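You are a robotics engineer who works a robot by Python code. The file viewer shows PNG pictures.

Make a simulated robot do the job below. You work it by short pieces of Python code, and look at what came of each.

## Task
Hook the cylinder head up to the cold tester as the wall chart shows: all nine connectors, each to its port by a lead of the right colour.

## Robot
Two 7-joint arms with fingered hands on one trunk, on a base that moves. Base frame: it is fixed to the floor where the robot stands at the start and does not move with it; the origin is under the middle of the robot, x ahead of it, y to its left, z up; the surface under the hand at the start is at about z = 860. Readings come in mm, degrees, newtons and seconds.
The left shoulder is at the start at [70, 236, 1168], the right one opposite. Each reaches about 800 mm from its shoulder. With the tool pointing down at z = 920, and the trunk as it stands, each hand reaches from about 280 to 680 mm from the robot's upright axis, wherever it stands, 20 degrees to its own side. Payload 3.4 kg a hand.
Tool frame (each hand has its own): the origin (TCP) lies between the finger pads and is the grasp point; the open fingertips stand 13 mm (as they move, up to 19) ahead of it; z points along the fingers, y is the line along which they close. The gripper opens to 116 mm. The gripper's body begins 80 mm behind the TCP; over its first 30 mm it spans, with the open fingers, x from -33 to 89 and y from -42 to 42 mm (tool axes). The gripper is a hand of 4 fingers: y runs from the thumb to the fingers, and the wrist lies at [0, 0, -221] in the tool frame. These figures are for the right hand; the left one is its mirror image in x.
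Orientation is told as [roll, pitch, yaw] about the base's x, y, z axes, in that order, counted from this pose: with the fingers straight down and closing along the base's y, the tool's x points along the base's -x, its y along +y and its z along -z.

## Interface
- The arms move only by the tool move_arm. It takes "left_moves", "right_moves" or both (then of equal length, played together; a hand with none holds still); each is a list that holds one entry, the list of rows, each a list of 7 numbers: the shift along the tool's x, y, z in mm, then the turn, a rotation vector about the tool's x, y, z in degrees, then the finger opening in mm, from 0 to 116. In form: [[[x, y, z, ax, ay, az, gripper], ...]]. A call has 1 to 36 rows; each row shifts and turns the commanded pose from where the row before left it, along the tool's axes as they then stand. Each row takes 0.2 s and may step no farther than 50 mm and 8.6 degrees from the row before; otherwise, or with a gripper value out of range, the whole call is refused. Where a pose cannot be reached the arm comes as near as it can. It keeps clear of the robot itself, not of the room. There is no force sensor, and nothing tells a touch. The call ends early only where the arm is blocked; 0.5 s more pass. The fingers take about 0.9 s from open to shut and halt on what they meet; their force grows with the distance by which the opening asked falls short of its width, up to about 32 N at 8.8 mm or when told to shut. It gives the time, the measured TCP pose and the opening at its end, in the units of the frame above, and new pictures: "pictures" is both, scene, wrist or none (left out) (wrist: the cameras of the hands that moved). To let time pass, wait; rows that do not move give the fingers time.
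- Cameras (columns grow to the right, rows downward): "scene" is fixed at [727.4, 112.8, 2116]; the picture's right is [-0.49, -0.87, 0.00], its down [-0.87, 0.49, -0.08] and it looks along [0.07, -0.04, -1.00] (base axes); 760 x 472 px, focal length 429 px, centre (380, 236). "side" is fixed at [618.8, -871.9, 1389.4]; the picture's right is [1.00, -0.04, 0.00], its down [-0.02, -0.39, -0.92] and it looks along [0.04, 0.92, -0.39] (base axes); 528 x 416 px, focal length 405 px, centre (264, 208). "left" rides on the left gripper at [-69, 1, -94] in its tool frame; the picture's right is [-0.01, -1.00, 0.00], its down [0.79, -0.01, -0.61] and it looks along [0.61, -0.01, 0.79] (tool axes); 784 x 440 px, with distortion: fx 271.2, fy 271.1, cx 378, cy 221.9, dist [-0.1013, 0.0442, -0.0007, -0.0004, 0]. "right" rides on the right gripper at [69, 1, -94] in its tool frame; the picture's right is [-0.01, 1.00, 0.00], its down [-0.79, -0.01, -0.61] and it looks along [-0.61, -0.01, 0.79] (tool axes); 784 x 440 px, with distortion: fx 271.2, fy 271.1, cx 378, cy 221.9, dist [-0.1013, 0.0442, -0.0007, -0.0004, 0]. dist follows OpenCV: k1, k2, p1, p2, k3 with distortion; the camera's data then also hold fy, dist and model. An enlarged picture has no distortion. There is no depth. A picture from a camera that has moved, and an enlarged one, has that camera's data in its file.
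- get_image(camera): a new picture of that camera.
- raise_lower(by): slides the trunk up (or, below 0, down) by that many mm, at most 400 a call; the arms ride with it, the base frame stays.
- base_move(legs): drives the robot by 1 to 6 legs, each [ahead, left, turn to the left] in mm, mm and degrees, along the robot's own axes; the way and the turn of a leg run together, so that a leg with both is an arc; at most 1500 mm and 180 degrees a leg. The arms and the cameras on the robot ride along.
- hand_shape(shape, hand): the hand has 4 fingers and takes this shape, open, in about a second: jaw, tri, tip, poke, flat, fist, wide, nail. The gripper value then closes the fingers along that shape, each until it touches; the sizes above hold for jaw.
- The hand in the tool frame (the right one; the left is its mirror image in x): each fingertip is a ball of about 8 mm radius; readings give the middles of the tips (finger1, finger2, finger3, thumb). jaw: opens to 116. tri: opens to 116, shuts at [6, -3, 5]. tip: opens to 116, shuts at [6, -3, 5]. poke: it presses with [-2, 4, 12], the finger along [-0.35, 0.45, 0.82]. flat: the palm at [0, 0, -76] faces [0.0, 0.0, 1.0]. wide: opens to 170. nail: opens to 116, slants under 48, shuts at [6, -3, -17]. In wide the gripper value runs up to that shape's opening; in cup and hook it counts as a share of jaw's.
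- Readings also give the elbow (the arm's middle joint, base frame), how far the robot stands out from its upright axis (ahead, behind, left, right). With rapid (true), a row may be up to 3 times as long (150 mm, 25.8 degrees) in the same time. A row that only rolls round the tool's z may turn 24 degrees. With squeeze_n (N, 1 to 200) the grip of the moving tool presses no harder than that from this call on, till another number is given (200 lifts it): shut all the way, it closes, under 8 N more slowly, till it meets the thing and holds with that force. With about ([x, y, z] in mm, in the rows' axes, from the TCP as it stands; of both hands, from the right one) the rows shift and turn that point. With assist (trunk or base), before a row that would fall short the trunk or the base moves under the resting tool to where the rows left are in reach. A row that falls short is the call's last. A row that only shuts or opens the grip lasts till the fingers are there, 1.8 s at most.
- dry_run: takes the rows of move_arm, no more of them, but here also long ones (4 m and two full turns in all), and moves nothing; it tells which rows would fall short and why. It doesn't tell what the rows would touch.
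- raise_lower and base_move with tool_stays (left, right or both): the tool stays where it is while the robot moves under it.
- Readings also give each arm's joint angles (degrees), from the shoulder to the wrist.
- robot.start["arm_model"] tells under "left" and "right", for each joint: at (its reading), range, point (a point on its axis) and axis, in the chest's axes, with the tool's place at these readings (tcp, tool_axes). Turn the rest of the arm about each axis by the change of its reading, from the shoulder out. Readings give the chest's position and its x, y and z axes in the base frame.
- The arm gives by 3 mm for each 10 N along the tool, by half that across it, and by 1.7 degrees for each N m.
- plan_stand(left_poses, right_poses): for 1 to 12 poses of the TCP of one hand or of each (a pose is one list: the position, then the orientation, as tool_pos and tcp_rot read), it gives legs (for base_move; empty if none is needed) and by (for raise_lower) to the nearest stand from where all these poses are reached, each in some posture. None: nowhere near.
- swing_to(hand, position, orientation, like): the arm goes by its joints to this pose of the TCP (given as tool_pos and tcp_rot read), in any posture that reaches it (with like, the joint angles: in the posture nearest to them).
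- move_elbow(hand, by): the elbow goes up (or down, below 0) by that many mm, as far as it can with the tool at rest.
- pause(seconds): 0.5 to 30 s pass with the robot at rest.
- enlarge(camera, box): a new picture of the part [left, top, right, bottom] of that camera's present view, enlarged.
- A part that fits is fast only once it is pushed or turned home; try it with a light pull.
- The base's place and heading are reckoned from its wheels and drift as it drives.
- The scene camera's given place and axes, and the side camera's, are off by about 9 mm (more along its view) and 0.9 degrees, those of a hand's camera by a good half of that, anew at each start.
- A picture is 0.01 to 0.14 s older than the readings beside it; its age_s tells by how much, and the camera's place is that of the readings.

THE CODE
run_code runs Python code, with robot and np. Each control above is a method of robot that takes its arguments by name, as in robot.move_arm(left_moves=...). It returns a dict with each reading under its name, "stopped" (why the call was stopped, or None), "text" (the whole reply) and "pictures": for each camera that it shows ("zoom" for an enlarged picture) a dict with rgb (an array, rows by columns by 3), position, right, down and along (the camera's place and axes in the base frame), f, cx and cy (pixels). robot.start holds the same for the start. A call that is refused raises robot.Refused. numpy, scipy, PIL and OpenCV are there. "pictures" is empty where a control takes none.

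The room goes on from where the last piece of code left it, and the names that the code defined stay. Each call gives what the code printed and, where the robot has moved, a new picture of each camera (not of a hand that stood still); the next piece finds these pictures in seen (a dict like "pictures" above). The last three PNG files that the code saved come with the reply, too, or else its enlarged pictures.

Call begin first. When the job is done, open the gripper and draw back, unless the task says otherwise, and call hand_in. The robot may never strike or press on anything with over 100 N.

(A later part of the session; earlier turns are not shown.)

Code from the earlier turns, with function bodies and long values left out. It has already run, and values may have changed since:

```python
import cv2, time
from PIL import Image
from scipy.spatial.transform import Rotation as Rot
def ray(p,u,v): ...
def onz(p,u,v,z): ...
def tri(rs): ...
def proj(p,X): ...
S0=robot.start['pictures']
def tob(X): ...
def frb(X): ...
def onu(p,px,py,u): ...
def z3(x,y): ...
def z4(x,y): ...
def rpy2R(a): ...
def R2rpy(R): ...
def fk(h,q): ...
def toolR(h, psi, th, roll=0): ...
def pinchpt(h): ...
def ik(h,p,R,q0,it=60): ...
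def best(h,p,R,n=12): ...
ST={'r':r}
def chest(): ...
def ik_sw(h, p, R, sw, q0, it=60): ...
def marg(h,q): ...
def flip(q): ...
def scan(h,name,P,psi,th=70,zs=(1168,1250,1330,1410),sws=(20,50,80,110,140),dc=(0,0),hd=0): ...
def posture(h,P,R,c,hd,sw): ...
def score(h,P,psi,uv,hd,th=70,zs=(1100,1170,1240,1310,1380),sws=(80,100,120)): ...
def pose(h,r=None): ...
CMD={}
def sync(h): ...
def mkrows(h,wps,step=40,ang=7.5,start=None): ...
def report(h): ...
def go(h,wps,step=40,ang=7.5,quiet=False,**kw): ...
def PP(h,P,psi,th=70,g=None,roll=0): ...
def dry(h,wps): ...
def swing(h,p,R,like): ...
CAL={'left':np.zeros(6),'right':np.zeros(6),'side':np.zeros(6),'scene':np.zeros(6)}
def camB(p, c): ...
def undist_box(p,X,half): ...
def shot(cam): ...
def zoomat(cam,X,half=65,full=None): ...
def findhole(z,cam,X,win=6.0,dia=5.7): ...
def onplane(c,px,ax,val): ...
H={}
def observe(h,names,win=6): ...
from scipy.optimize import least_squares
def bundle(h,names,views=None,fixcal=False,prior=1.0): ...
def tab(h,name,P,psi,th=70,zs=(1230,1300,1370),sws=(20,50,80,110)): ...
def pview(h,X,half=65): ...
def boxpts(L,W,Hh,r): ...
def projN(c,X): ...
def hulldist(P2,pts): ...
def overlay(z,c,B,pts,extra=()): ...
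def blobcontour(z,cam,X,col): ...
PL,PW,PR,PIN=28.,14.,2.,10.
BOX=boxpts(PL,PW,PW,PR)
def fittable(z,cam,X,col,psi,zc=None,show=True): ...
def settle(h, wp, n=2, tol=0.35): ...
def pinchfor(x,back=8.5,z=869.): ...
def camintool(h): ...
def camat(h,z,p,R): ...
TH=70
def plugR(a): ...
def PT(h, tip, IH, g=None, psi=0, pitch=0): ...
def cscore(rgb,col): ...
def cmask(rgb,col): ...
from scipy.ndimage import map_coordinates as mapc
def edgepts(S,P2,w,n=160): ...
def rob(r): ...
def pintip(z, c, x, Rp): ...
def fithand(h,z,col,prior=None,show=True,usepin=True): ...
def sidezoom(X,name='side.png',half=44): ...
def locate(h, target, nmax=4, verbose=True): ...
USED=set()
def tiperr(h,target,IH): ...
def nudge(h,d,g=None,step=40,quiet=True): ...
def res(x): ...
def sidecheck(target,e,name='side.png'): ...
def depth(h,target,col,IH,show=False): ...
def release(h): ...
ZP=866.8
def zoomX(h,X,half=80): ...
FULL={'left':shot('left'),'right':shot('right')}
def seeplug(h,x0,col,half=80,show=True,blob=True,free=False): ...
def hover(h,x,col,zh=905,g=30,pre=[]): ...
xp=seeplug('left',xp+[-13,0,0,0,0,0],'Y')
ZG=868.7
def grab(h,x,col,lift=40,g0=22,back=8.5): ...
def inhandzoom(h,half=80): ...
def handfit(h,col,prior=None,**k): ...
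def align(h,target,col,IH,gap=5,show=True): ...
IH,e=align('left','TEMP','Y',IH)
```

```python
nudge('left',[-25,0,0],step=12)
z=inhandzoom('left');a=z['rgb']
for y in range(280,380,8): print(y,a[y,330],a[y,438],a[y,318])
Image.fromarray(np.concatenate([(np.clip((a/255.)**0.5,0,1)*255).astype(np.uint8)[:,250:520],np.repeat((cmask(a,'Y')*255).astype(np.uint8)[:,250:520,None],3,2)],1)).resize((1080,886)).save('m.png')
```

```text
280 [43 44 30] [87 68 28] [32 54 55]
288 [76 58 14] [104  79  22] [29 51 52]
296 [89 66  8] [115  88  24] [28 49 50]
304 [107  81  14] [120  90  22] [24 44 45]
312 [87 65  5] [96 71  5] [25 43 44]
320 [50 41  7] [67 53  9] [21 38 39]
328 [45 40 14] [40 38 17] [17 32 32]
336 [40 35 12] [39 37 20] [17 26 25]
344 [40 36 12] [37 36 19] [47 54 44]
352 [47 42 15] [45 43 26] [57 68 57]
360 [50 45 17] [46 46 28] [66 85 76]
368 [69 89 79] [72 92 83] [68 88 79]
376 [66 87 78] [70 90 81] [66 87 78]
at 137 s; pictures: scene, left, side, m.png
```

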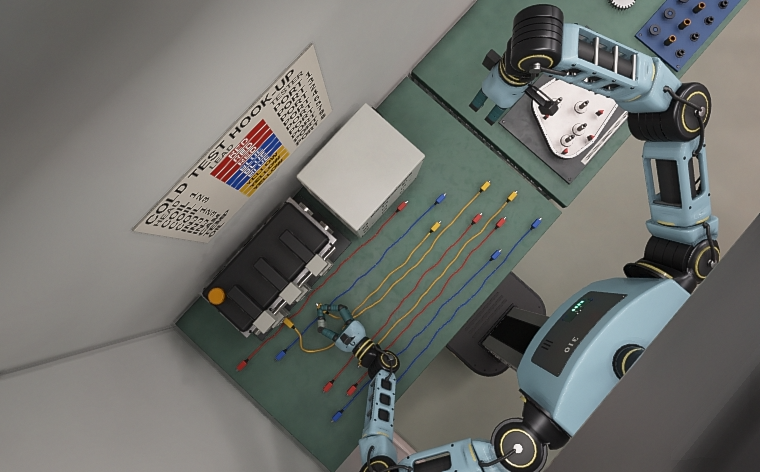

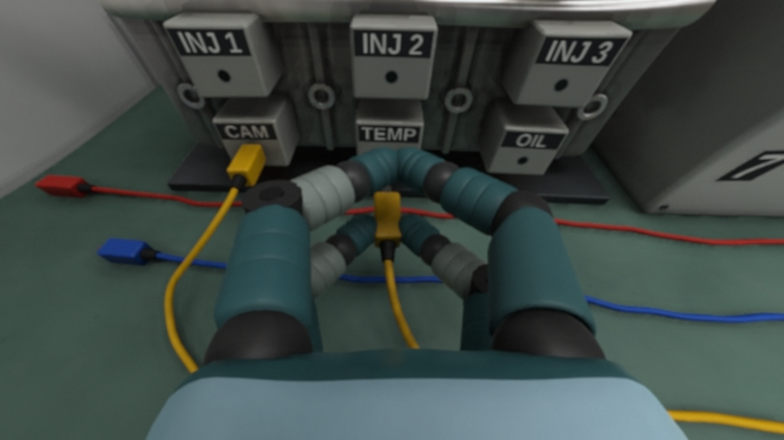

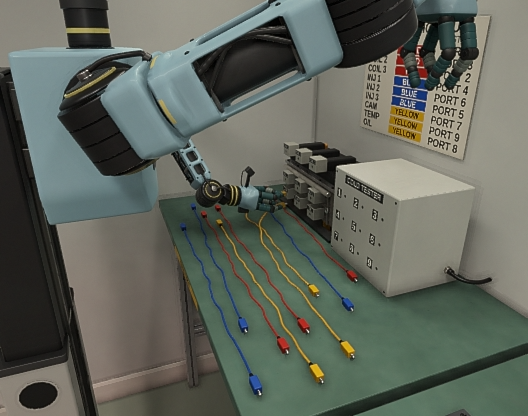

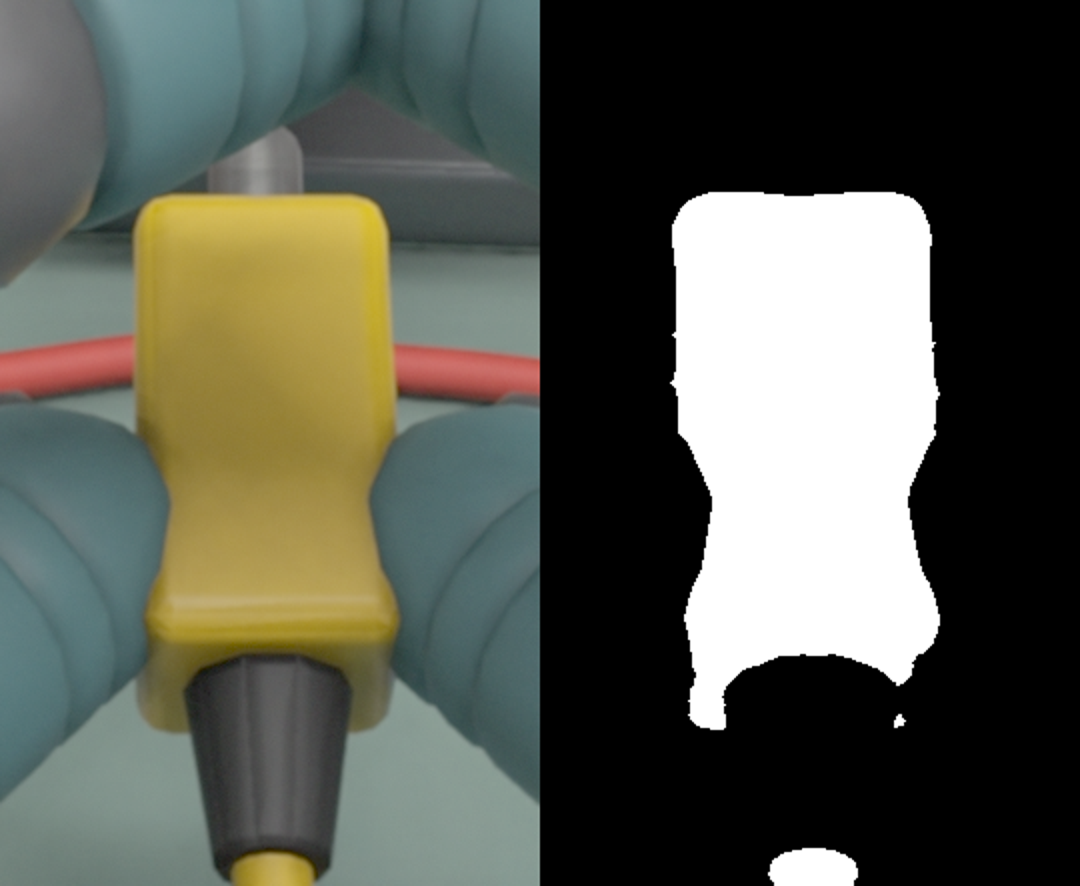

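```python
def cscore(rgb,col):
    a=cv2.GaussianBlur(rgb,(0,0),0.9).astype(np.float32);R_,G_,B_=a[...,0],a[...,1],a[...,2];s=a.sum(2)+25
    if col=='Y': v=np.minimum((R_-B_)/s-0.075,np.minimum((R_-0.88*G_)/s*3,(G_-0.55*R_)/s*5))
    if col=='R': v=np.minimum((R_-G_)/s-0.08,(0.68*R_-G_)/s*3)
    if col=='B': v=(B_-np.maximum(G_,R_))/s-0.07
    return np.dstack([v,a])
def cmask(rgb,col): return cscore(rgb,col)[...,0]>0
def edgepts(S,P2,w,n=160):
    hl=P2[cv2.convexHull(P2.astype(np.float32),returnPoints=False)[:,0]];hl=np.r_[hl,hl[:1]]
    d=np.r_[0,np.cumsum(np.linalg.norm(np.diff(hl,axis=0),axis=1))];t=np.linspace(0,d[-1],n,endpoint=False)
    Q=np.c_[np.interp(t,d,hl[:,0]),np.interp(t,d,hl[:,1])];T=np.roll(Q,-1,0)-np.roll(Q,1,0);N=np.c_[T[:,1],-T[:,0]];N/=np.linalg.norm(N,axis=1)[:,None]
    if ((Q-Q.mean(0))*N).sum()<0: N=-N
    w=max(w,2.5);ks=np.arange(-w-4,w+4.1,0.5);L_=Q[:,None]+ks[None,:,None]*N[:,None]
    V=np.stack([mapc(S[...,j],[L_[...,1]-0.5,L_[...,0]-0.5],order=1,mode='nearest') for j in range(4)],-1);out=[]
    for j in range(n):
        v=V[j,:,0];i=np.where((v[:-1]>0)&(v[1:]<=0)&(np.abs(ks[:-1])<=w))[0]
        if not len(i): continue
        i=i[np.argmin(np.abs(ks[i]))];a,b=max(i-7,0),min(i+5,len(ks)-1)
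        g=np.linalg.norm(np.diff(V[j,a:b+1,1:],axis=0),axis=1);g=np.maximum(g-0.5*g.max(),0)
        out.append(Q[j]+N[j]*((ks[a:b]+0.25)@g/max(g.sum(),1e-6)))
    return np.array(out).reshape(-1,2)
def seeplug(h,x0,col,half=80,show=True,blob=True,free=False):
    x0=np.array(x0,float);z=zoomX(h,x0[:3],half);c=camat(h,z,*CMD[h]);s=c['f']/((x0[:3]-c['position'])@c['along']);S=cscore(z['rgb'],col)
    X0=x0[:3].copy();X0[2]=ZP
    if blob:
        k=int(9*s)|1;core=cv2.morphologyEx((S[...,0]>0).astype(np.uint8),cv2.MORPH_OPEN,cv2.getStructuringElement(cv2.MORPH_ELLIPSE,(k,k)))
        n,lab,st,cen=cv2.connectedComponentsWithStats(core);i=1+np.argmin(np.linalg.norm(cen[1:]-proj(c,X0),axis=1));X0=onplane(c,cen[i]+0.5,2,ZP)
    bst=None
    for d in ((0,-20,20,-45,45) if blob else (0,)):
        x=np.r_[X0,x0[3]+d,0,0]
        for w,sg_ in [(5,1.5),(3,0.6),(1.2,0.2),(0.7,0.1)]:
            pts=edgepts(S,projN(c,BOX@plugR(x[3:]).T+x[:3]),w*s)
            if len(pts)<15: break
            def res(x): return np.r_[rob((hulldist(projN(c,BOX@plugR(x[3:]).T+x[:3]),pts)/s+0.06)/sg_)*np.sqrt(30/len(pts)),(x[2]-ZP)/(3 if free else 0.1),x[4:]/(8 if free else 0.3)]
            x=least_squares(res,x).x
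        else:
            inl=(np.abs(hulldist(projN(c,BOX@plugR(x[3:]).T+x[:3]),pts)/s)<0.3).sum()
            if bst is None or inl>bst[0]: bst=(inl,x,pts)
    inl,x,pts=bst;Rp=plugR(x[3:])
    if show: Image.fromarray(overlay(z,c,BOX@Rp.T+x[:3],pts,[x[:3]+Rp[:,0]*22])).save('ov.png')
    print('plug',x.round(2).tolist(),'inliers',inl);return x
def handfit(h,col,prior=None,show=True,tool=None,target=None,sig=(5,3,0.4,6,1.5,2)):
    # plug pose in the hand; with tool (true pose) the side camera is used too
    z=inhandzoom(h);p,R,_=PP(h,(0,0,0),0,TH);c=camat(h,z,p,R);s=c['f']/135;S=cscore(z['rgb'],col)
    pr=np.array([8.3,0.8 if h=='left' else 0,-2.3,0,0,0]);x=pr.copy() if prior is None else np.array(prior,float).copy()
    cams=[(c,s,S,z)]
    if tool is not None:
        zs=sidezoom(H[target],None);cs=camB(zs,CAL['side']);ss=cs['f']/((H[target]-cs['position'])@cs['along']);M=R@tool[1].T
        cw=dict(cs);cs.update(position=M@(cs['position']-tool[0])+p,right=M@cs['right'],down=M@cs['down'],along=M@cs['along']);cams.append((cs,ss,cscore(zs['rgb'],col),zs))
    for w,sg_ in [(4,0.8),(2,0.3),(0.8,0.12),(0.6,0.1)]:
        B=BOX@plugR(x[3:]).T+x[:3];ptss=[edgepts(S_,projN(c_,B),w*s_,160 if i==0 else 80) for i,(c_,s_,S_,_) in enumerate(cams)]
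        def res(x):
            B=BOX@plugR(x[3:]).T+x[:3];out=[(x-pr)/sig]
            for i,((c_,s_,_,_),pts) in enumerate(zip(cams,ptss)):
                if len(pts)>5: out.append(rob((hulldist(projN(c_,B),pts)/s_+0.06)/(sg_ if i==0 else max(sg_,0.25)))*np.sqrt(30/max(len(pts),30)))
            return np.concatenate(out)
        so=least_squares(res,x);x=so.x
    Rp=plugR(x[3:]);tip=x[:3]+Rp[:,0]*(PL/2+PIN);B=BOX@Rp.T+x[:3]
    if show:
        im=overlay(z,c,B,ptss[0],[tip-2*Rp[:,0]])[:,170:620]
        if tool is not None:
            k=min(5,12/ss);pc=proj(cw,H[target]);x0,y0=pc[0]-430/k,pc[1]-240/k
            c2=dict(cs);c2.update(f=cs['f']*k,cx=(cs['cx']-x0)*k,cy=(cs['cy']-y0)*k)
            big=cv2.warpAffine(zs['rgb'],np.array([[k,0,-k*x0+(k-1)/2],[0,k,-k*y0+(k-1)/2]],float),(560,im.shape[0]),flags=cv2.INTER_CUBIC)
            i2=overlay({'rgb':big},c2,B,(ptss[1]-[x0,y0])*k,[tip]);f=lambda X:tuple(int(a) for a in (proj(cw,X)-[x0,y0])*k)
            cv2.line(i2,f(H[target]+[3,0,0]),f(H[target]+[11,0,0]),(0,255,0),1);cv2.drawMarker(i2,f(H[target]),(0,255,0),0,8,1)
            im=np.concatenate([im,i2],1)
        Image.fromarray(im).save('ov.png')
    print('inhand',x.round(2).tolist(),'tip',tip.round(2).tolist(),'cost',round(so.cost,1),[len(a) for a in ptss])
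    return dict(x=x,tip=R.T@(tip-p),R=R.T@Rp)
def state(h,target,col,IH,show=True,side=True,sig=(5,3,0.6,6,2.5,2)):
    p,R=locate(h,target,verbose=False);I2=handfit(h,col,IH['x'],show,(p,R) if side else None,target,sig)
    e=p+R@I2['tip']-H[target];d=R@I2['R'][:,0]
    print('   tip-hole',e.round(2).tolist(),'yaw %.1f pitch %.1f'%(np.degrees(np.arctan2(d[1],d[0])),np.degrees(np.arcsin(d[2]))),'lag',(CMD[h][0]-p).round(1))
    return I2,e
def align(h,target,col,IH,gap=4,side=True):
    IH,e=state(h,target,col,IH,False,side)
    go(h,[PT(h,H[target]+[-gap-7,0,0],IH)],step=15,quiet=True)
    IH,e=state(h,target,col,IH,False,side);nudge(h,np.array([-gap,0,0.1])-e)
    IH,e=state(h,target,col,IH,True,side);report(h);return IH,e
IH=handfit('left','Y')
IH,e=align('left','TEMP','Y',IH)
```

```text
inhand [7.81, 1.51, -1.99, 0.08, 1.06, -0.37] tip [31.8, 1.55, -1.54] cost 9.4 [104]
inhand [7.47, 1.53, -1.54, 0.57, 1.54, 0.24] tip [31.46, 1.77, -0.89] cost 15.1 [108, 46]
   tip-hole [-31.48, 0.69, 3.6] yaw 2.4 pitch 8.1 lag [-0.2 -0.1 -0.2]
inhand [7.45, 1.57, -1.55, 0.73, 1.29, 0.38] tip [31.44, 1.88, -1.01] cost 17.3 [109, 42]
   tip-hole [-10.85, 0.56, -0.01] yaw 0.5 pitch -0.1 lag [-0.1 -0.3 -0. ]
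inhand [7.33, 1.58, -1.46, 0.3, 1.53, -0.38] tip [31.32, 1.71, -0.82] cost 14.5 [107, 36]
   tip-hole [-4.29, 0.12, 0.13] yaw 0.0 pitch 0.1 lag [ 0.  -0.6  0.1]
left pinch [787.3  43.7 914.7] err [1.7 0.  0.7] rot [ 0.  -0.1  0.3] w 10.4 q [  70.   68. -123.  102.  -42.  -46. -134.] elb [ 423.  173. 1244.] zc 1302.1
at 147 s; pictures: scene, left, side, ov.png
```

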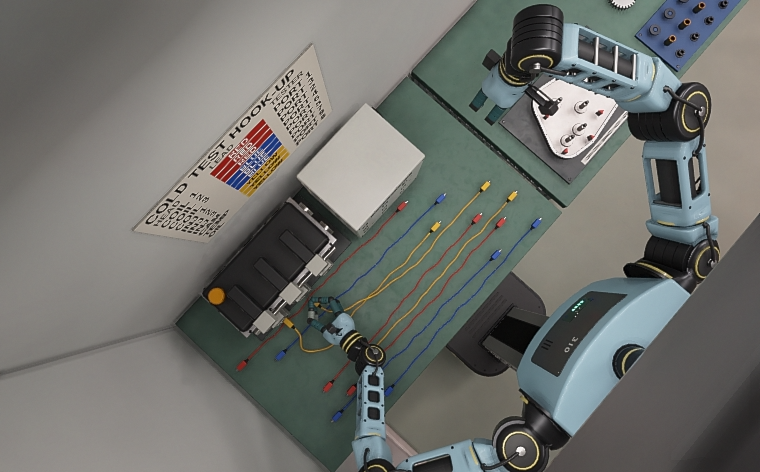

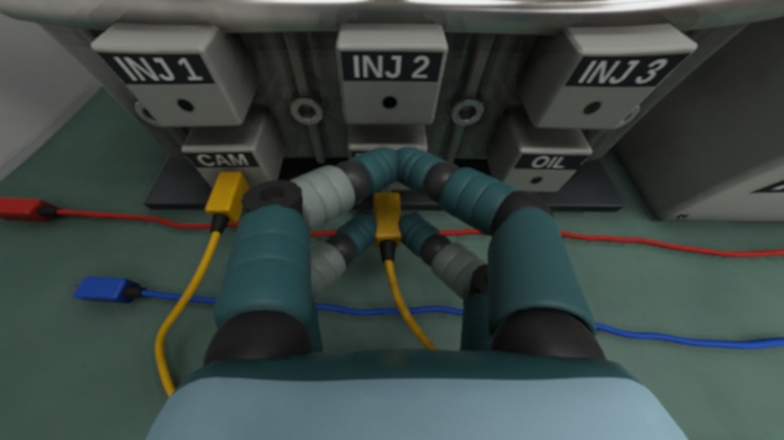

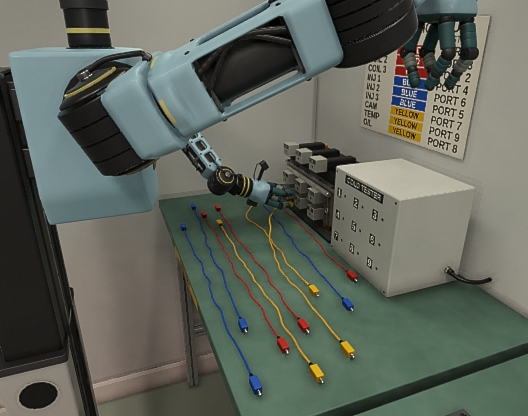

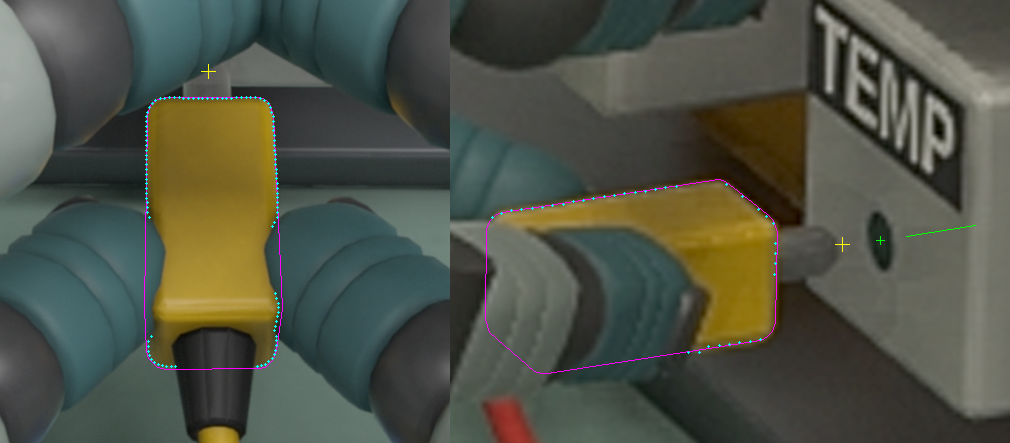

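```python
def push(h,target,col,IH,e,side=True):
    cmd=e[0];p0=CMD[h][0].copy()
    nudge(h,[3.5-cmd,0,0],step=3);cmd=3.5
    I2,e=state(h,target,col,IH,True,side)
    if e[0]<1.3 or np.abs(e[1:]).max()>1.3: print('NOT ENTERED');return False,I2,e
    for d in [6,4,2.5,2,1.5,1.5]:
        nudge(h,[d,0,d*0.05],step=2);cmd+=d
        I2,e=state(h,target,col,I2,True,side)
        if np.abs(e[1:]).max()>1.8: print('OFF AXIS');return False,I2,e
        if e[0]>9.6 and cmd>=16: break
    else: print('NOT HOME');return False,I2,e
    nudge(h,[-(cmd-10)-1.6,0,-0.4],step=2)
    I2,e=state(h,target,col,I2,True,side);ok=e[0]>9.4;print('HOME' if ok else 'CAME OUT');return ok,I2,e
ok,I2,e=push('left','TEMP','Y',IH,e)
```

```text
inhand [7.1, 1.55, -1.58, 0.26, 1.03, -0.25] tip [31.09, 1.66, -1.15] cost 15.4 [105, 35]
   tip-hole [2.11, -0.18, 0.12] yaw -0.0 pitch -0.5 lag [ 1.2 -0.3 -0.2]
inhand [6.62, 1.6, -1.49, -0.03, 1.09, -0.65] tip [30.62, 1.59, -1.03] cost 15.3 [107, 32]
   tip-hole [4.84, -0.26, 0.29] yaw -0.3 pitch -0.6 lag [ 3.9 -0.3 -0.1]
inhand [6.35, 1.58, -1.43, -0.21, 0.34, -0.6] tip [30.35, 1.5, -1.29] cost 15.9 [109, 35]
   tip-hole [6.54, -0.17, -0.08] yaw -0.5 pitch -1.5 lag [ 5.8 -0.5  0.2]
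inhand [6.67, 1.56, -1.55, -0.18, 0.01, -0.96] tip [30.67, 1.48, -1.55] cost 13.2 [109, 24]
   tip-hole [9.44, -0.23, -0.33] yaw -0.5 pitch -1.9 lag [ 5.7 -0.5  0.3]
inhand [6.51, 1.56, -1.54, 0.17, -0.12, -1.13] tip [30.51, 1.64, -1.59] cost 12.2 [108, 23]
   tip-hole [9.63, -0.26, -0.23] yaw -0.2 pitch -1.9 lag [ 7.4 -0.3  0.3]
inhand [7.52, 1.56, -1.69, -0.17, 0.14, -0.96] tip [31.52, 1.48, -1.64] cost 14.2 [106, 26]
   tip-hole [9.76, -0.45, -0.05] yaw -0.4 pitch -1.2 lag [-1.1 -0.2 -0.2]
HOME
at 166 s; pictures: scene, left, side, ov.png
```

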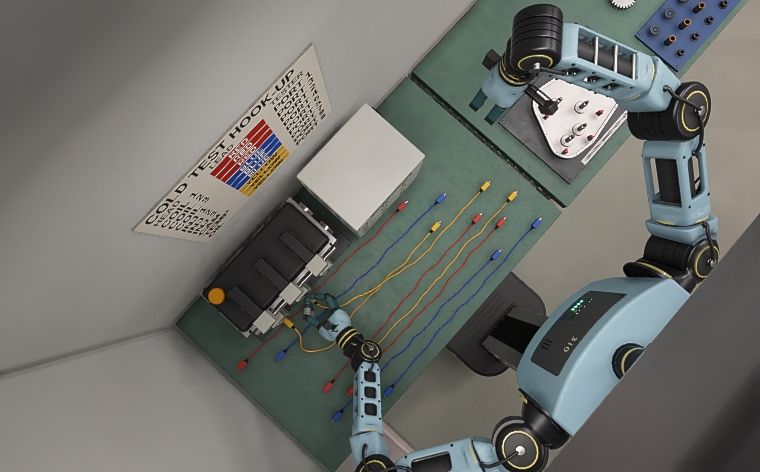

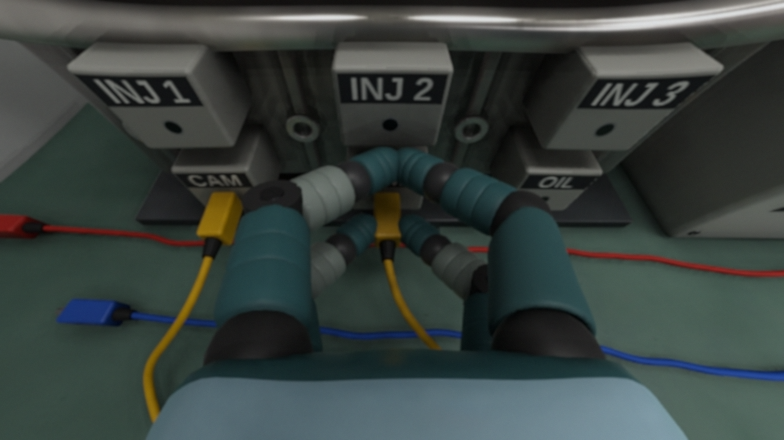

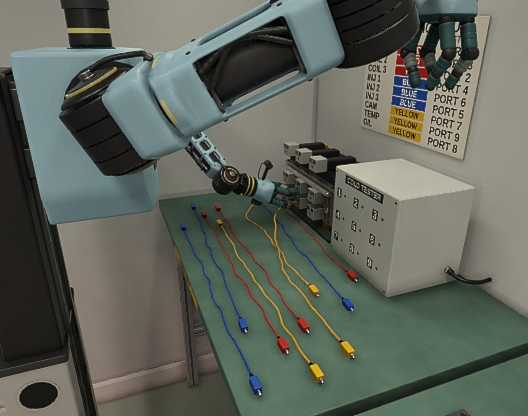

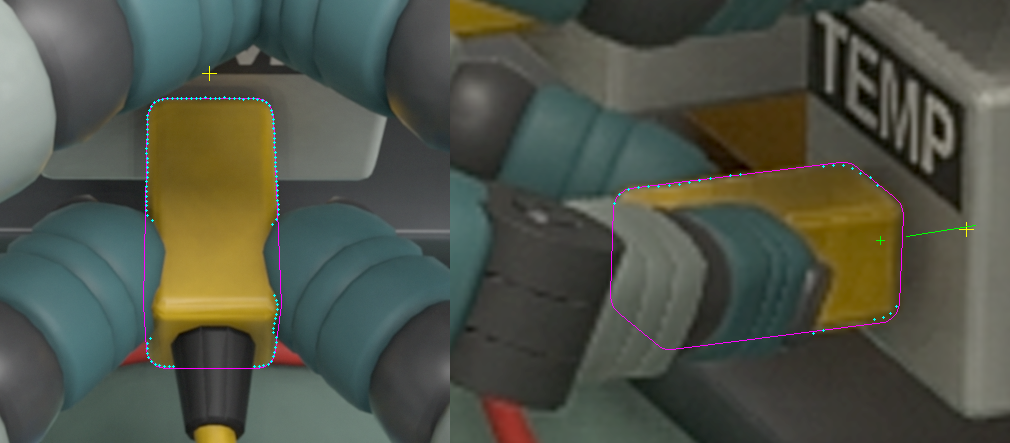

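```python
release('left');USED.add('TEMP')
def trunk(zc):
    by=zc-ST['r']['chest position'][2];r=robot.raise_lower(by=float(by));ST['r']=r
    for h in CMD: CMD[h]=(CMD[h][0]+[0,0,by],CMD[h][1]);report(h)
trunk(1385)
xp=hover('left',[578,82,ZP,90],'Y',905,pre=[PP('left',(660,80,985),45,70),PP('left',(590,80,930),80,70)])
```

```text
left pinch [742.7  42.5 974.8] err [-0.5 -1.2  0.5] rot [ 0.1 -0.   0.4] w 26.7 q [  75.   84. -122.  120.  -38.  -44. -147.] elb [ 361.  196. 1275.] zc 1301.9 
left pinch [ 743.2   44.4 1057.3] err [-0.1  0.7 -0.1] rot [ 0.1 -0.1  0.3] w 26.7 q [  76.   84. -122.  120.  -38.  -43. -147.] elb [ 360.  197. 1353.] zc 1382.7 
right pinch [ 790.4 -514.  1408.2] err [ 0.8 -0.2 -0.6] rot [0. 0. 0.] w 13.9 q [117.  30. -87.  63. -76. 115. 127.] elb [ 534. -657. 1499.] zc 1382.7 
left pinch [575.7  73.1 904.6] err [-2.3 -0.4 -0.4] rot [0.1 0.2 0.5] w 30.6 q [  50.   34. -112.   83.   33. -115. -104.] elb [ 489.   58. 1223.] zc 1385.9 
plug [578.81, 82.96, 866.75, 89.25, -0.04, -0.0] inliers 145
at 176 s; pictures: scene, right, left, side, ov.png
```

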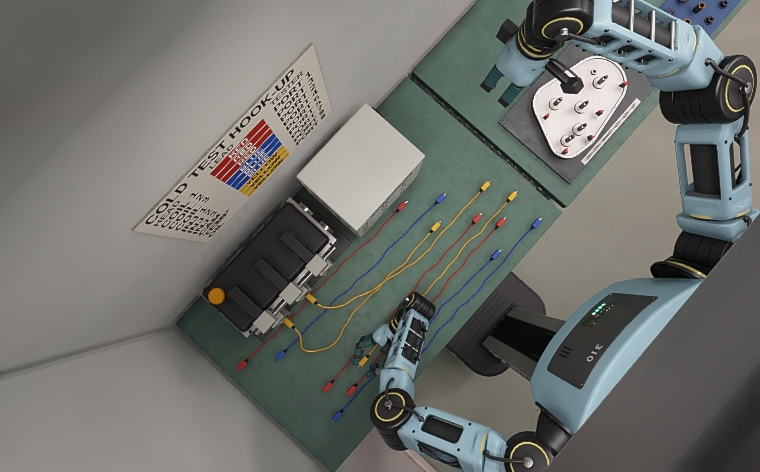

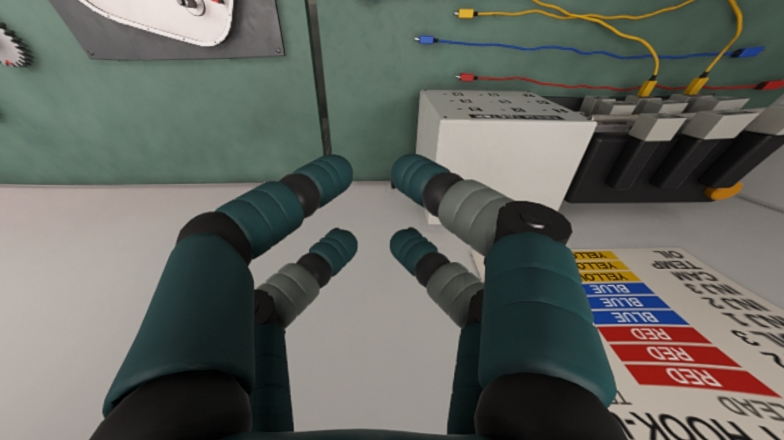

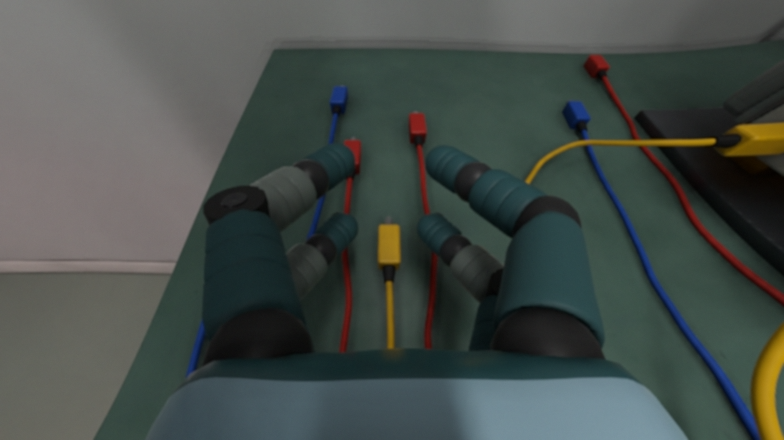

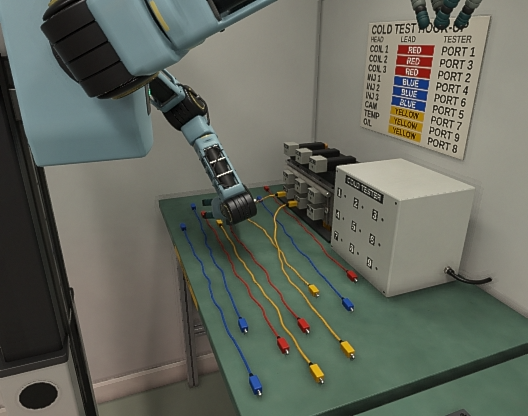

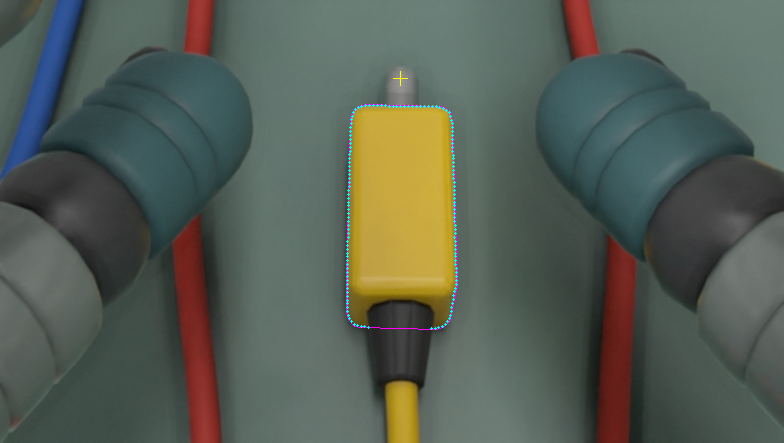

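```python
IH=grab('left',xp,'Y',lift=30)
go('left',[PP('left',(620,50,925),65,70),PP('left',(710,-20,935),15,70),PT('left',H['OIL']+[-30,0,3],IH)],step=20,ang=5)
IH,e=align('left','OIL','Y',IH)
```

```text
plug [577.69, 82.93, 866.75, 88.5, -0.07, 0.03] inliers 136
left pinch [576.8  74.  869.7] err [-0.6 -0.5  1. ] rot [0.1 0.2 0.5] w 22.1 q [  46.   29. -113.   73.   31. -110. -105.] elb [ 485.   38. 1206.] zc 1385.9 
[[-19.6, 4.0, 1.4], [19.2, 11.3, 3.3], [18.8, -11.8, 5.2], [-18.1, -5.8, 1.7]]
inhand [8.69, 1.19, -2.15, 0.01, 0.6, -0.16] tip [32.69, 1.2, -1.9] cost 8.3 [111]
left pinch [756.1 -46.2 918. ] err [-2.3 -0.1  0.8] rot [-0.2 -0.1  0.1] w 9.9 q [  58.   48. -125.   93.  -40.  -63. -131.] elb [ 475.  114. 1265.] zc 1384.2 
inhand [8.81, 1.15, -1.78, 0.4, 1.15, 0.46] tip [32.8, 1.32, -1.3] cost 12.3 [102, 48]
   tip-hole [-31.38, 0.32, 3.95] yaw 0.4 pitch 0.6 lag [ 1.5 -0.3 -0.3]
inhand [8.65, 1.18, -1.69, 0.41, 1.18, 0.38] tip [32.65, 1.35, -1.2] cost 14.1 [105, 51]
   tip-hole [-11.48, 0.35, 0.12] yaw 0.5 pitch 0.2 lag [0.4 0.  0.1]
inhand [8.66, 1.18, -1.62, 0.2, 1.32, -0.09] tip [32.65, 1.27, -1.07] cost 14.7 [107, 45]
   tip-hole [-3.6, -0.48, 0.61] yaw 0.3 pitch 0.4 lag [ 0.   0.4 -0.3]
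left pinch [785.6 -46.9 915.4] err [ 0.8 -0.6  1.5] rot [ 0.2 -0.3  0.5] w 9.9 q [  59.   45. -123.   88.  -38.  -59. -131.] elb [ 484.  106. 1265.] zc 1384.6
at 186 s; pictures: scene, left, side, ov.png
```

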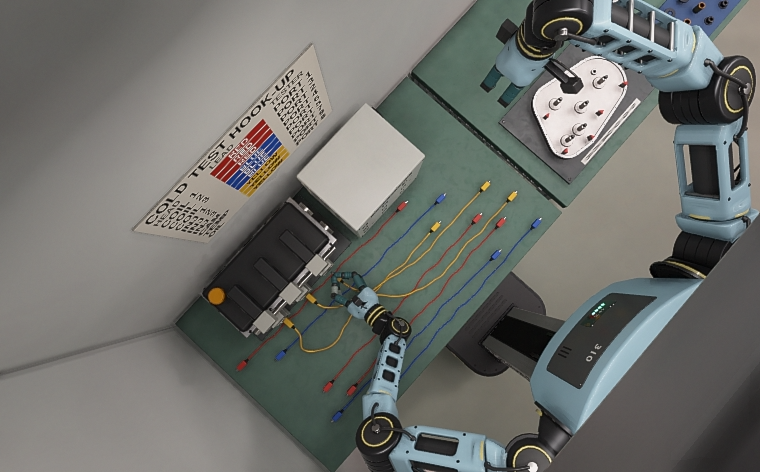

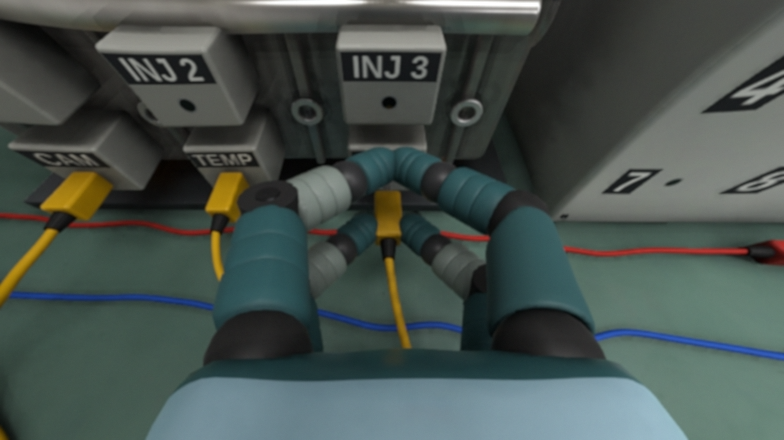

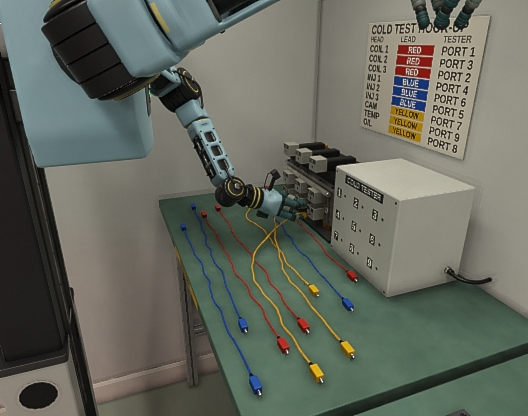

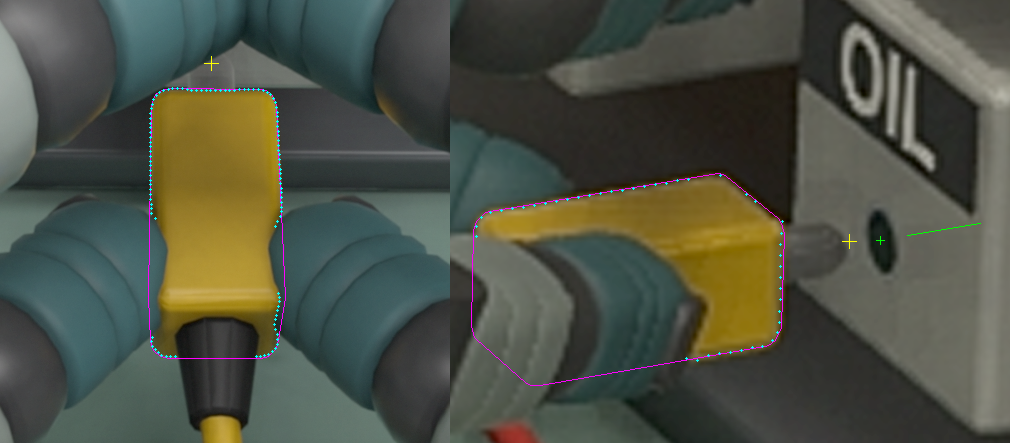

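```python
def finish(h,target,col,IH,e,side=True):
    nudge(h,[0,-0.7*e[1],-0.7*(e[2]-0.1)])
    ok,I2,e=push(h,target,col,IH,e,side)
    if ok: release(h);USED.add(target)
    return ok,I2,e
ok,I2,e=finish('left','OIL','Y',IH,e)
```

```text
inhand [8.52, 1.12, -1.88, -0.2, 1.26, -0.23] tip [32.52, 1.04, -1.35] cost 16.7 [108, 42]
   tip-hole [1.48, -0.24, 0.17] yaw -0.3 pitch 0.2 lag [ 1.9  0.2 -0.5]
inhand [7.92, 1.23, -1.72, 0.63, 0.83, 0.09] tip [31.91, 1.49, -1.37] cost 13.4 [109, 40]
   tip-hole [4.67, -0.14, 0.12] yaw 0.1 pitch -0.4 lag [ 4.   0.3 -0.3]
inhand [7.63, 1.19, -1.8, -0.39, 0.68, -0.57] tip [31.62, 1.02, -1.51] cost 13.4 [108, 40]
   tip-hole [6.13, -0.35, 0.14] yaw -1.0 pitch -0.8 lag [ 6.1 -0.  -0.4]
inhand [7.79, 1.23, -1.77, 0.01, -0.45, -0.67] tip [31.79, 1.24, -1.96] cost 14.0 [107, 32]
   tip-hole [9.89, -0.39, -0.26] yaw -0.6 pitch -1.9 lag [ 5.   0.2 -0.3]
inhand [8.99, 1.25, -1.82, 0.47, 1.26, -0.41] tip [32.98, 1.45, -1.29] cost 11.5 [101, 29]
   tip-hole [10.13, -0.23, -0.09] yaw -0.1 pitch 0.3 lag [-1.4  0.3  0. ]
HOME
left pinch [740.4 -47.3 973.9] err [-1.3 -1.3  0.2] rot [ 0.1 -0.1 -0.2] w 26.1 q [  65.   57. -125.  109.  -38.  -64. -140.] elb [ 456.  147. 1301.] zc 1386.2
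at 195 s; pictures: scene, left, side, ov.png
```

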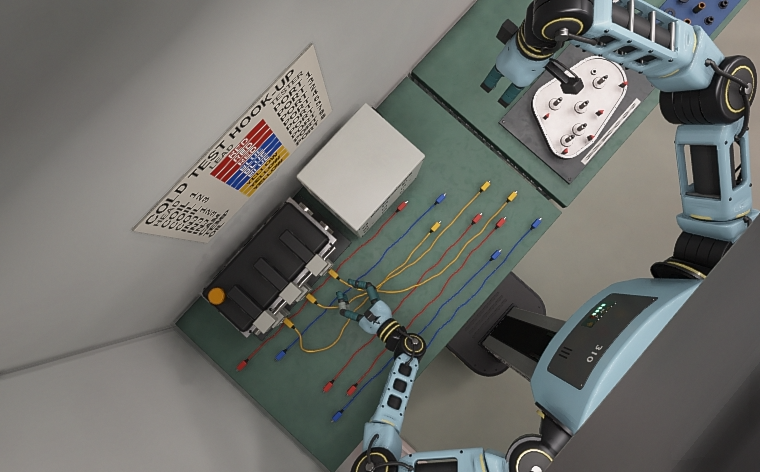

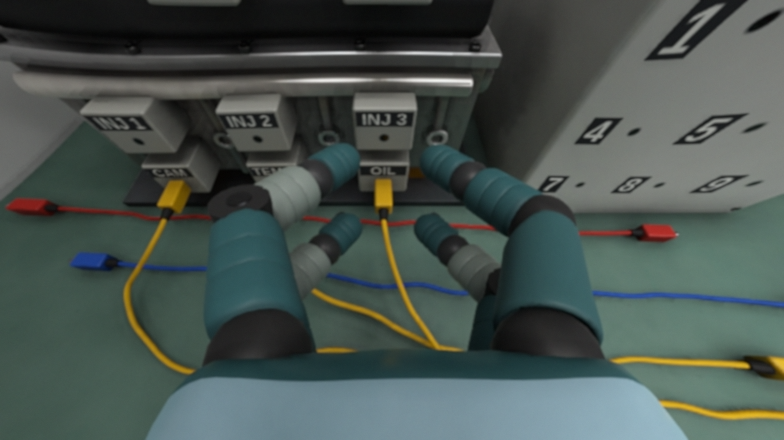

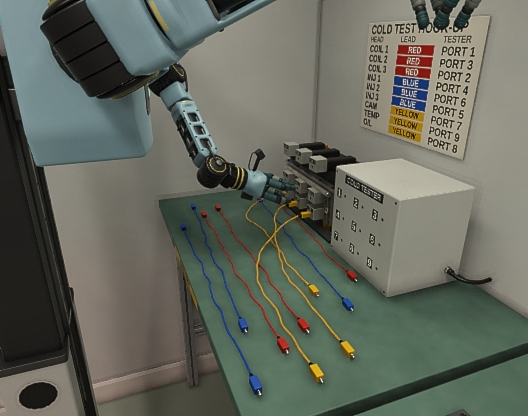

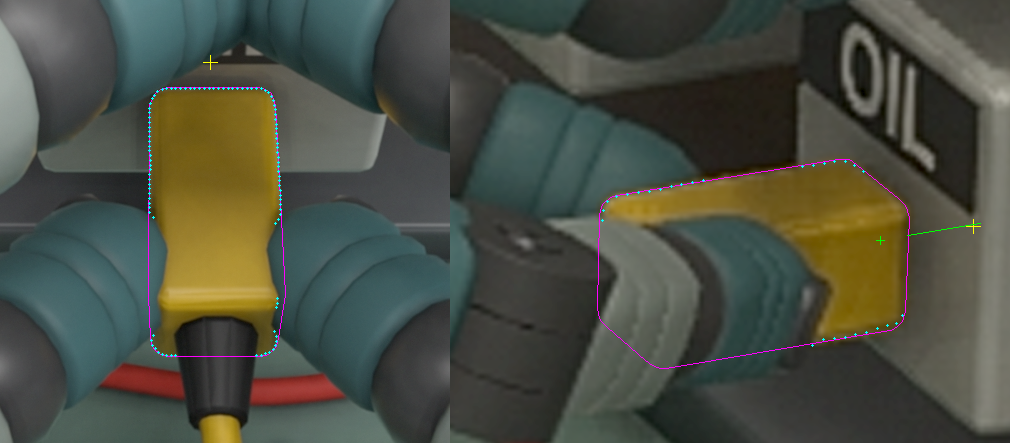

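```python
cp,cR=chest();print(cp)
np.set_printoptions(precision=0)
for name,P,psi,th in [('B1r',(730,-410,869),-90,70),('Y1r',(685,-345,869),-90,70),('Y2r',(655,-530,869),-90,70),('Y3r',(575,-560,869),-90,70),('B3r',(480,-520,869),-105,70),('mid',(700,-400,930),-45,70),('P7',(798,-235,915),0,70),('P9',(798,-385,915),0,70),('P1',(798,-235,1035),0,70),('P3',(798,-385,1035),0,70)]:
    tab('left',name,P,psi,th,zs=(1200,1280,1360),sws=(50,80,110))
np.set_printoptions(precision=1)
```

```text
[ 245.4 -309.1 1386.2]
B1r
  1200  |   40   18  -58   73  109  -48   13 |   59   23  -88   73  146  -35  358 |   79   19 -119   73 -164  -32  327
  1280  |   39   11  -61   54  119  -49  353 |   53   14  -90   54  156  -41  340 |   67   11 -120   54 -162  -40  320
  1360  far
Y1r
  1200  |   28   30  -49   91  106  -51   15 |   53   39  -84   91  140  -34  359 |   80   34 -121   91 -165  -29  321
  1280  |   27   25  -53   75  113  -51  358 |   47   32  -86   75  149  -38  342 |   68   27 -120   75 -163  -35  313
  1360  |   29   15  -56   49  123  -54  338 |   42   19  -87   49  158  -47  326 |   55   16 -118   49 -163  -46  310
Y2r
  1200  |   42    8  -72   77   97  -31   29 |   62    9  -98   77  142  -15    7 |   80    2 -123   77 -130  -18  302
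  1280  |   39    2  -76   59  118  -30    1 |   54    2 -102   59  168  -22  336 |   68   -4 -127   59 -135  -26  302
  1360  far
Y3r
  1200  |   40    8  -81   89   73  -22   56 |   62    7 -105   89   57   -3   94 |   82   -3 -126   89  -75  -17  249
  1280  |   36    4  -85   73  105  -17   18 |   54    2 -110   73 -156   -8  302 |   70   -8 -132   73  -94  -22  265
  1360  |   32   -6  -88   47  147  -24  331 |   45   -8 -114   47 -159  -22  302 |   55  -16 -139   47 -114  -30  284
B3r
  1200  |   37   17  -84  102   85  -30   40 |   62   14 -109  102  119   -8   26 |   83    2 -129  102  -97  -17  261
  1280  |   33   13  -88   87  104  -26   13 |   55    9 -113   87  171  -12  327 |   72   -3 -135   87 -110  -23  269
  1360  |   29    6  -91   65  130  -29  341 |   46    2 -117   65 -175  -23  309 |   59   -9 -141   65 -123  -31  280
mid
  1200  |   34   29  -71  117   -4  -42  139 |   65   31 -100  117  -12  -46  174 |   92   20 -126  117  -15  -51  206
  1280  |   30   27  -76  105  -19  -32  151 |   58   27 -106  105  -28  -41  186 |   81   15 -131  105  -27  -52  213
  1360  |   27   23  -79   89  -43  -23  172 |   51   21 -109   89  -45  -37  201 |   70   10 -135   89  -38  -51  222
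P7
  1200  |   32   29  -66  111  -24  -71  165 |   62   33  -97  111  -12  -79  188 |   89   24 -126  111    3  -81  212
  1280  |   29   27  -70   98  -34  -64  176 |   55   29 -101   98  -20  -74  196 |   79   19 -129   98   -5  -78  218
  1360  |   26   21  -73   81  -44  -56  189 |   48   22 -103   81  -29  -67  206 |   67   12 -131   81  -11  -74  224
P9
  1200  |   45    2  -79   86  -25  -80  172 |   66    2 -101   86   -4  -85  191 |   86   -6 -121   86   17  -83  211
  1280  |   40   -1  -83   73  -31  -72  182 |   59   -2 -106   73  -10  -78  199 |   75  -11 -128   73   11  -78  216
  1360  |   36   -8  -86   51  -39  -63  196 |   50  -10 -111   51  -16  -68  208 |   61  -18 -135   51    7  -69  221
P1
  1200  |   42   28  -58  122  -10  -85  152 |   72   36  -87  122    5  -86  177 |  104   30 -117  122   19  -81  202
  1280  |   35   29  -63  116  -20  -76  160 |   66   35  -94  116   -7  -81  184 |   95   26 -123  116    8  -81  209
  1360  |   30   28  -68  105  -29  -67  170 |   59   31  -99  105  -16  -76  192 |   84   21 -128  105   -1  -80  215
P3
  1200  |   53    0  -70   97  -16  -91  159 |   76    4  -90   97    6  -93  181 |   99    0 -110   97   27  -86  201
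  1280  |   47    2  -76   91  -22  -84  168 |   70    3  -98   91   -1  -88  188 |   91   -4 -118   91   20  -84  208
  1360  |   43    1  -81   80  -28  -76  177 |   63    0 -104   80   -7  -82  195 |   81   -8 -125   80   14  -81  213
at 195 s; pictures: none, as the robot has not moved
```

```python
go('left',[PP('left',(720,-120,1090),0,70,116)])
trunk(1285)
go('left',[PP('left',(715,-310,1010),0,72,116)])
zz=robot.enlarge(camera='left',box=[220,10,560,250])['pictures']['zoom']
c=camat('left',zz,*CMD['left'])
cs=camB(S0['side'],CAL['side'])
```

```text
left pinch [ 719.7 -120.9 1090.3] err [-0.3 -0.9  0.3] rot [0.1 0.2 0.1] w 115.9 q [  74.   58. -120.  133.  -22.  -78. -159.] elb [ 467.  146. 1326.] zc 1385.1 
left pinch [ 718.4 -120.4  990.9] err [-1.6 -0.4  1. ] rot [ 0.   0.1 -0. ] w 115.9 q [  75.   58. -121.  133.  -22.  -78. -158.] elb [ 468.  146. 1226.] zc 1285.9 
right pinch [ 789.4 -512.8 1309.7] err [-0.2  1.   1. ] rot [0. 0. 0.] w 13.9 q [117.  30. -87.  64. -75. 115. 127.] elb [ 535. -659. 1404.] zc 1285.9 
left pinch [ 713.3 -311.2 1009.1] err [-1.7 -1.2 -0.9] rot [ 0.2 -0.   0.1] w 115.9 q [  70.   16. -111.  116.   -8. -102. -162.] elb [ 560.  -26. 1184.] zc 1286.0
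at 200 s; pictures: scene, right, left, side, 498_zoom.png
```

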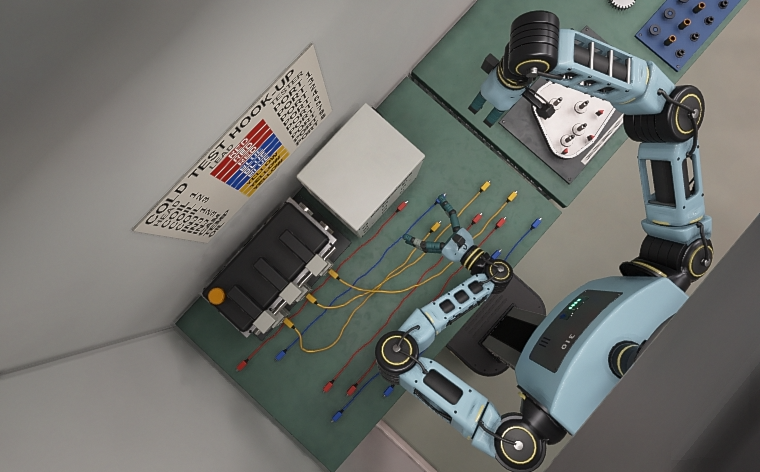

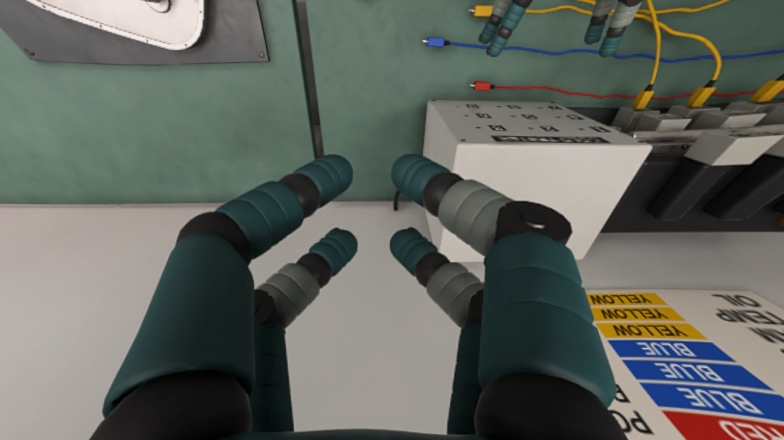

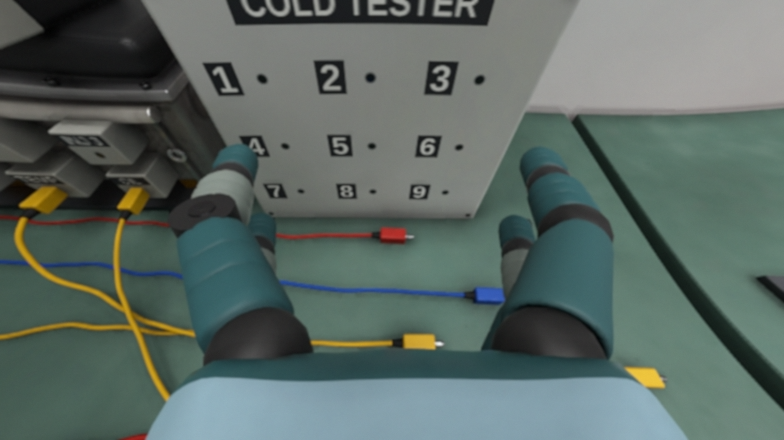

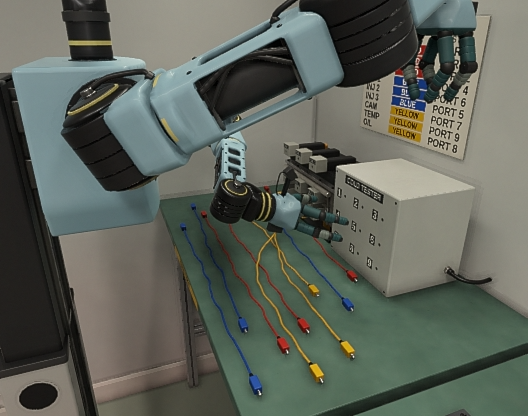

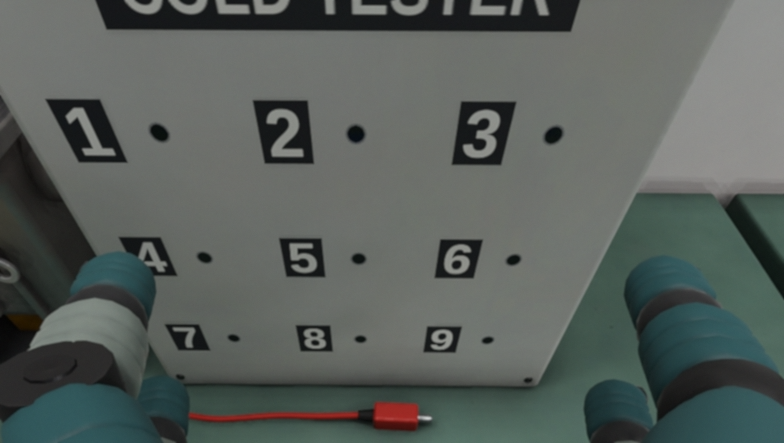

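```python
pp={1:(159,132),2:(356,133),3:(554,134),4:(205,257),5:(358,258),6:(514,259),7:(234,338),8:(361,339),9:(488,340)}
TN=['P%d'%i for i in pp]
for i,px in pp.items(): H['P%d'%i]=onplane(c,px,0,821)
OB2=[]
def observe2(h,names,win=7):
    full=shot(h);got=[];k=len({o[3] for o in OB2})
    for n in names:
        z=zoomat(h,H[n],65,full)
        if z is None: continue
        px=findhole(z,h,H[n],win)
        if px is not None: OB2.append((n,camat(h,{a:b for a,b in z.items() if a!='rgb'},*CMD[h]),px,k));got.append(n)
    print(got)
def bundle2(names):
    obs=[o for o in OB2 if o[0] in names];vs=sorted({o[3] for o in obs})
    def res(x):
        X=x[:3*len(names)].reshape(-1,3);V=x[3*len(names):].reshape(-1,6);out=[]
        for n,c,px,k in obs:
            v=V[vs.index(k)];Rr=Rot.from_rotvec(np.radians(v[3:])).as_matrix();c=dict(c);c.update(position=c['position']+v[:3],right=Rr@c['right'],down=Rr@c['down'],along=Rr@c['along']);P=X[names.index(n)]
            out+=list((proj(c,P)-px)/c['f']*((P-c['position'])@c['along'])/0.08)
        return np.r_[out,(V/[.5,.5,.5,.15,.15,.15]).ravel()]
    s=least_squares(res,np.r_[np.ravel([H[n] for n in names]),np.zeros(6*len(vs))],loss='soft_l1',f_scale=2.0)
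    for i,n in enumerate(names): H[n]=s.x[3*i:3*i+3];print(n,H[n].round(2).tolist())
    print('rms',0.08*np.sqrt(np.mean(s.fun[:2*len(obs)]**2)),s.x[3*len(names):].reshape(-1,6).round(1))
observe2('left',TN)
for P,psi,th in [((755,-310,950),0,72),((745,-380,990),0,70),((750,-240,985),0,70),((760,-310,1050),0,70),((735,-250,990),-25,70)]:
    go('left',[PP('left',P,psi,th,116)],quiet=True);observe2('left',TN)
bundle2(TN)
zs=sidezoom(H['P5'],half=60)
```

```text
['P1', 'P2', 'P3', 'P4', 'P5', 'P6', 'P7', 'P8', 'P9']
['P4', 'P5', 'P6', 'P7', 'P8', 'P9']
['P1', 'P2', 'P3', 'P4', 'P5', 'P6', 'P8', 'P9']
['P1', 'P2', 'P3', 'P4', 'P5', 'P6', 'P7', 'P8']
['P1', 'P2', 'P3', 'P4', 'P5', 'P6', 'P7', 'P8', 'P9']
['P1', 'P2', 'P3', 'P4', 'P5', 'P6', 'P7', 'P8', 'P9']
P1 [821.07, -224.16, 1033.26]
P2 [820.95, -298.09, 1033.03]
P3 [820.98, -372.1, 1032.78]
P4 [821.01, -223.95, 973.94]
P5 [820.88, -297.97, 973.74]
P6 [820.88, -372.05, 973.46]
P7 [820.89, -223.76, 914.57]
P8 [820.72, -297.82, 914.44]
P9 [820.68, -371.94, 914.12]
rms 0.01989663994654991 [[ 0.2 -0.5 -0.7  0.1  0.   0. ]
 [-0.8 -0.5 -0.1  0.1  0.1 -0.1]
 [ 0.6  0.6 -0.8 -0.1 -0.1  0.1]
 [-0.3  0.2  0.3 -0.2 -0.  -0. ]
 [ 0.1 -0.1  0.3 -0.2 -0.1  0.1]
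 [ 0.1  0.3  0.8  0.1  0.  -0.1]]
at 207 s; pictures: scene, left, side, side.png
```

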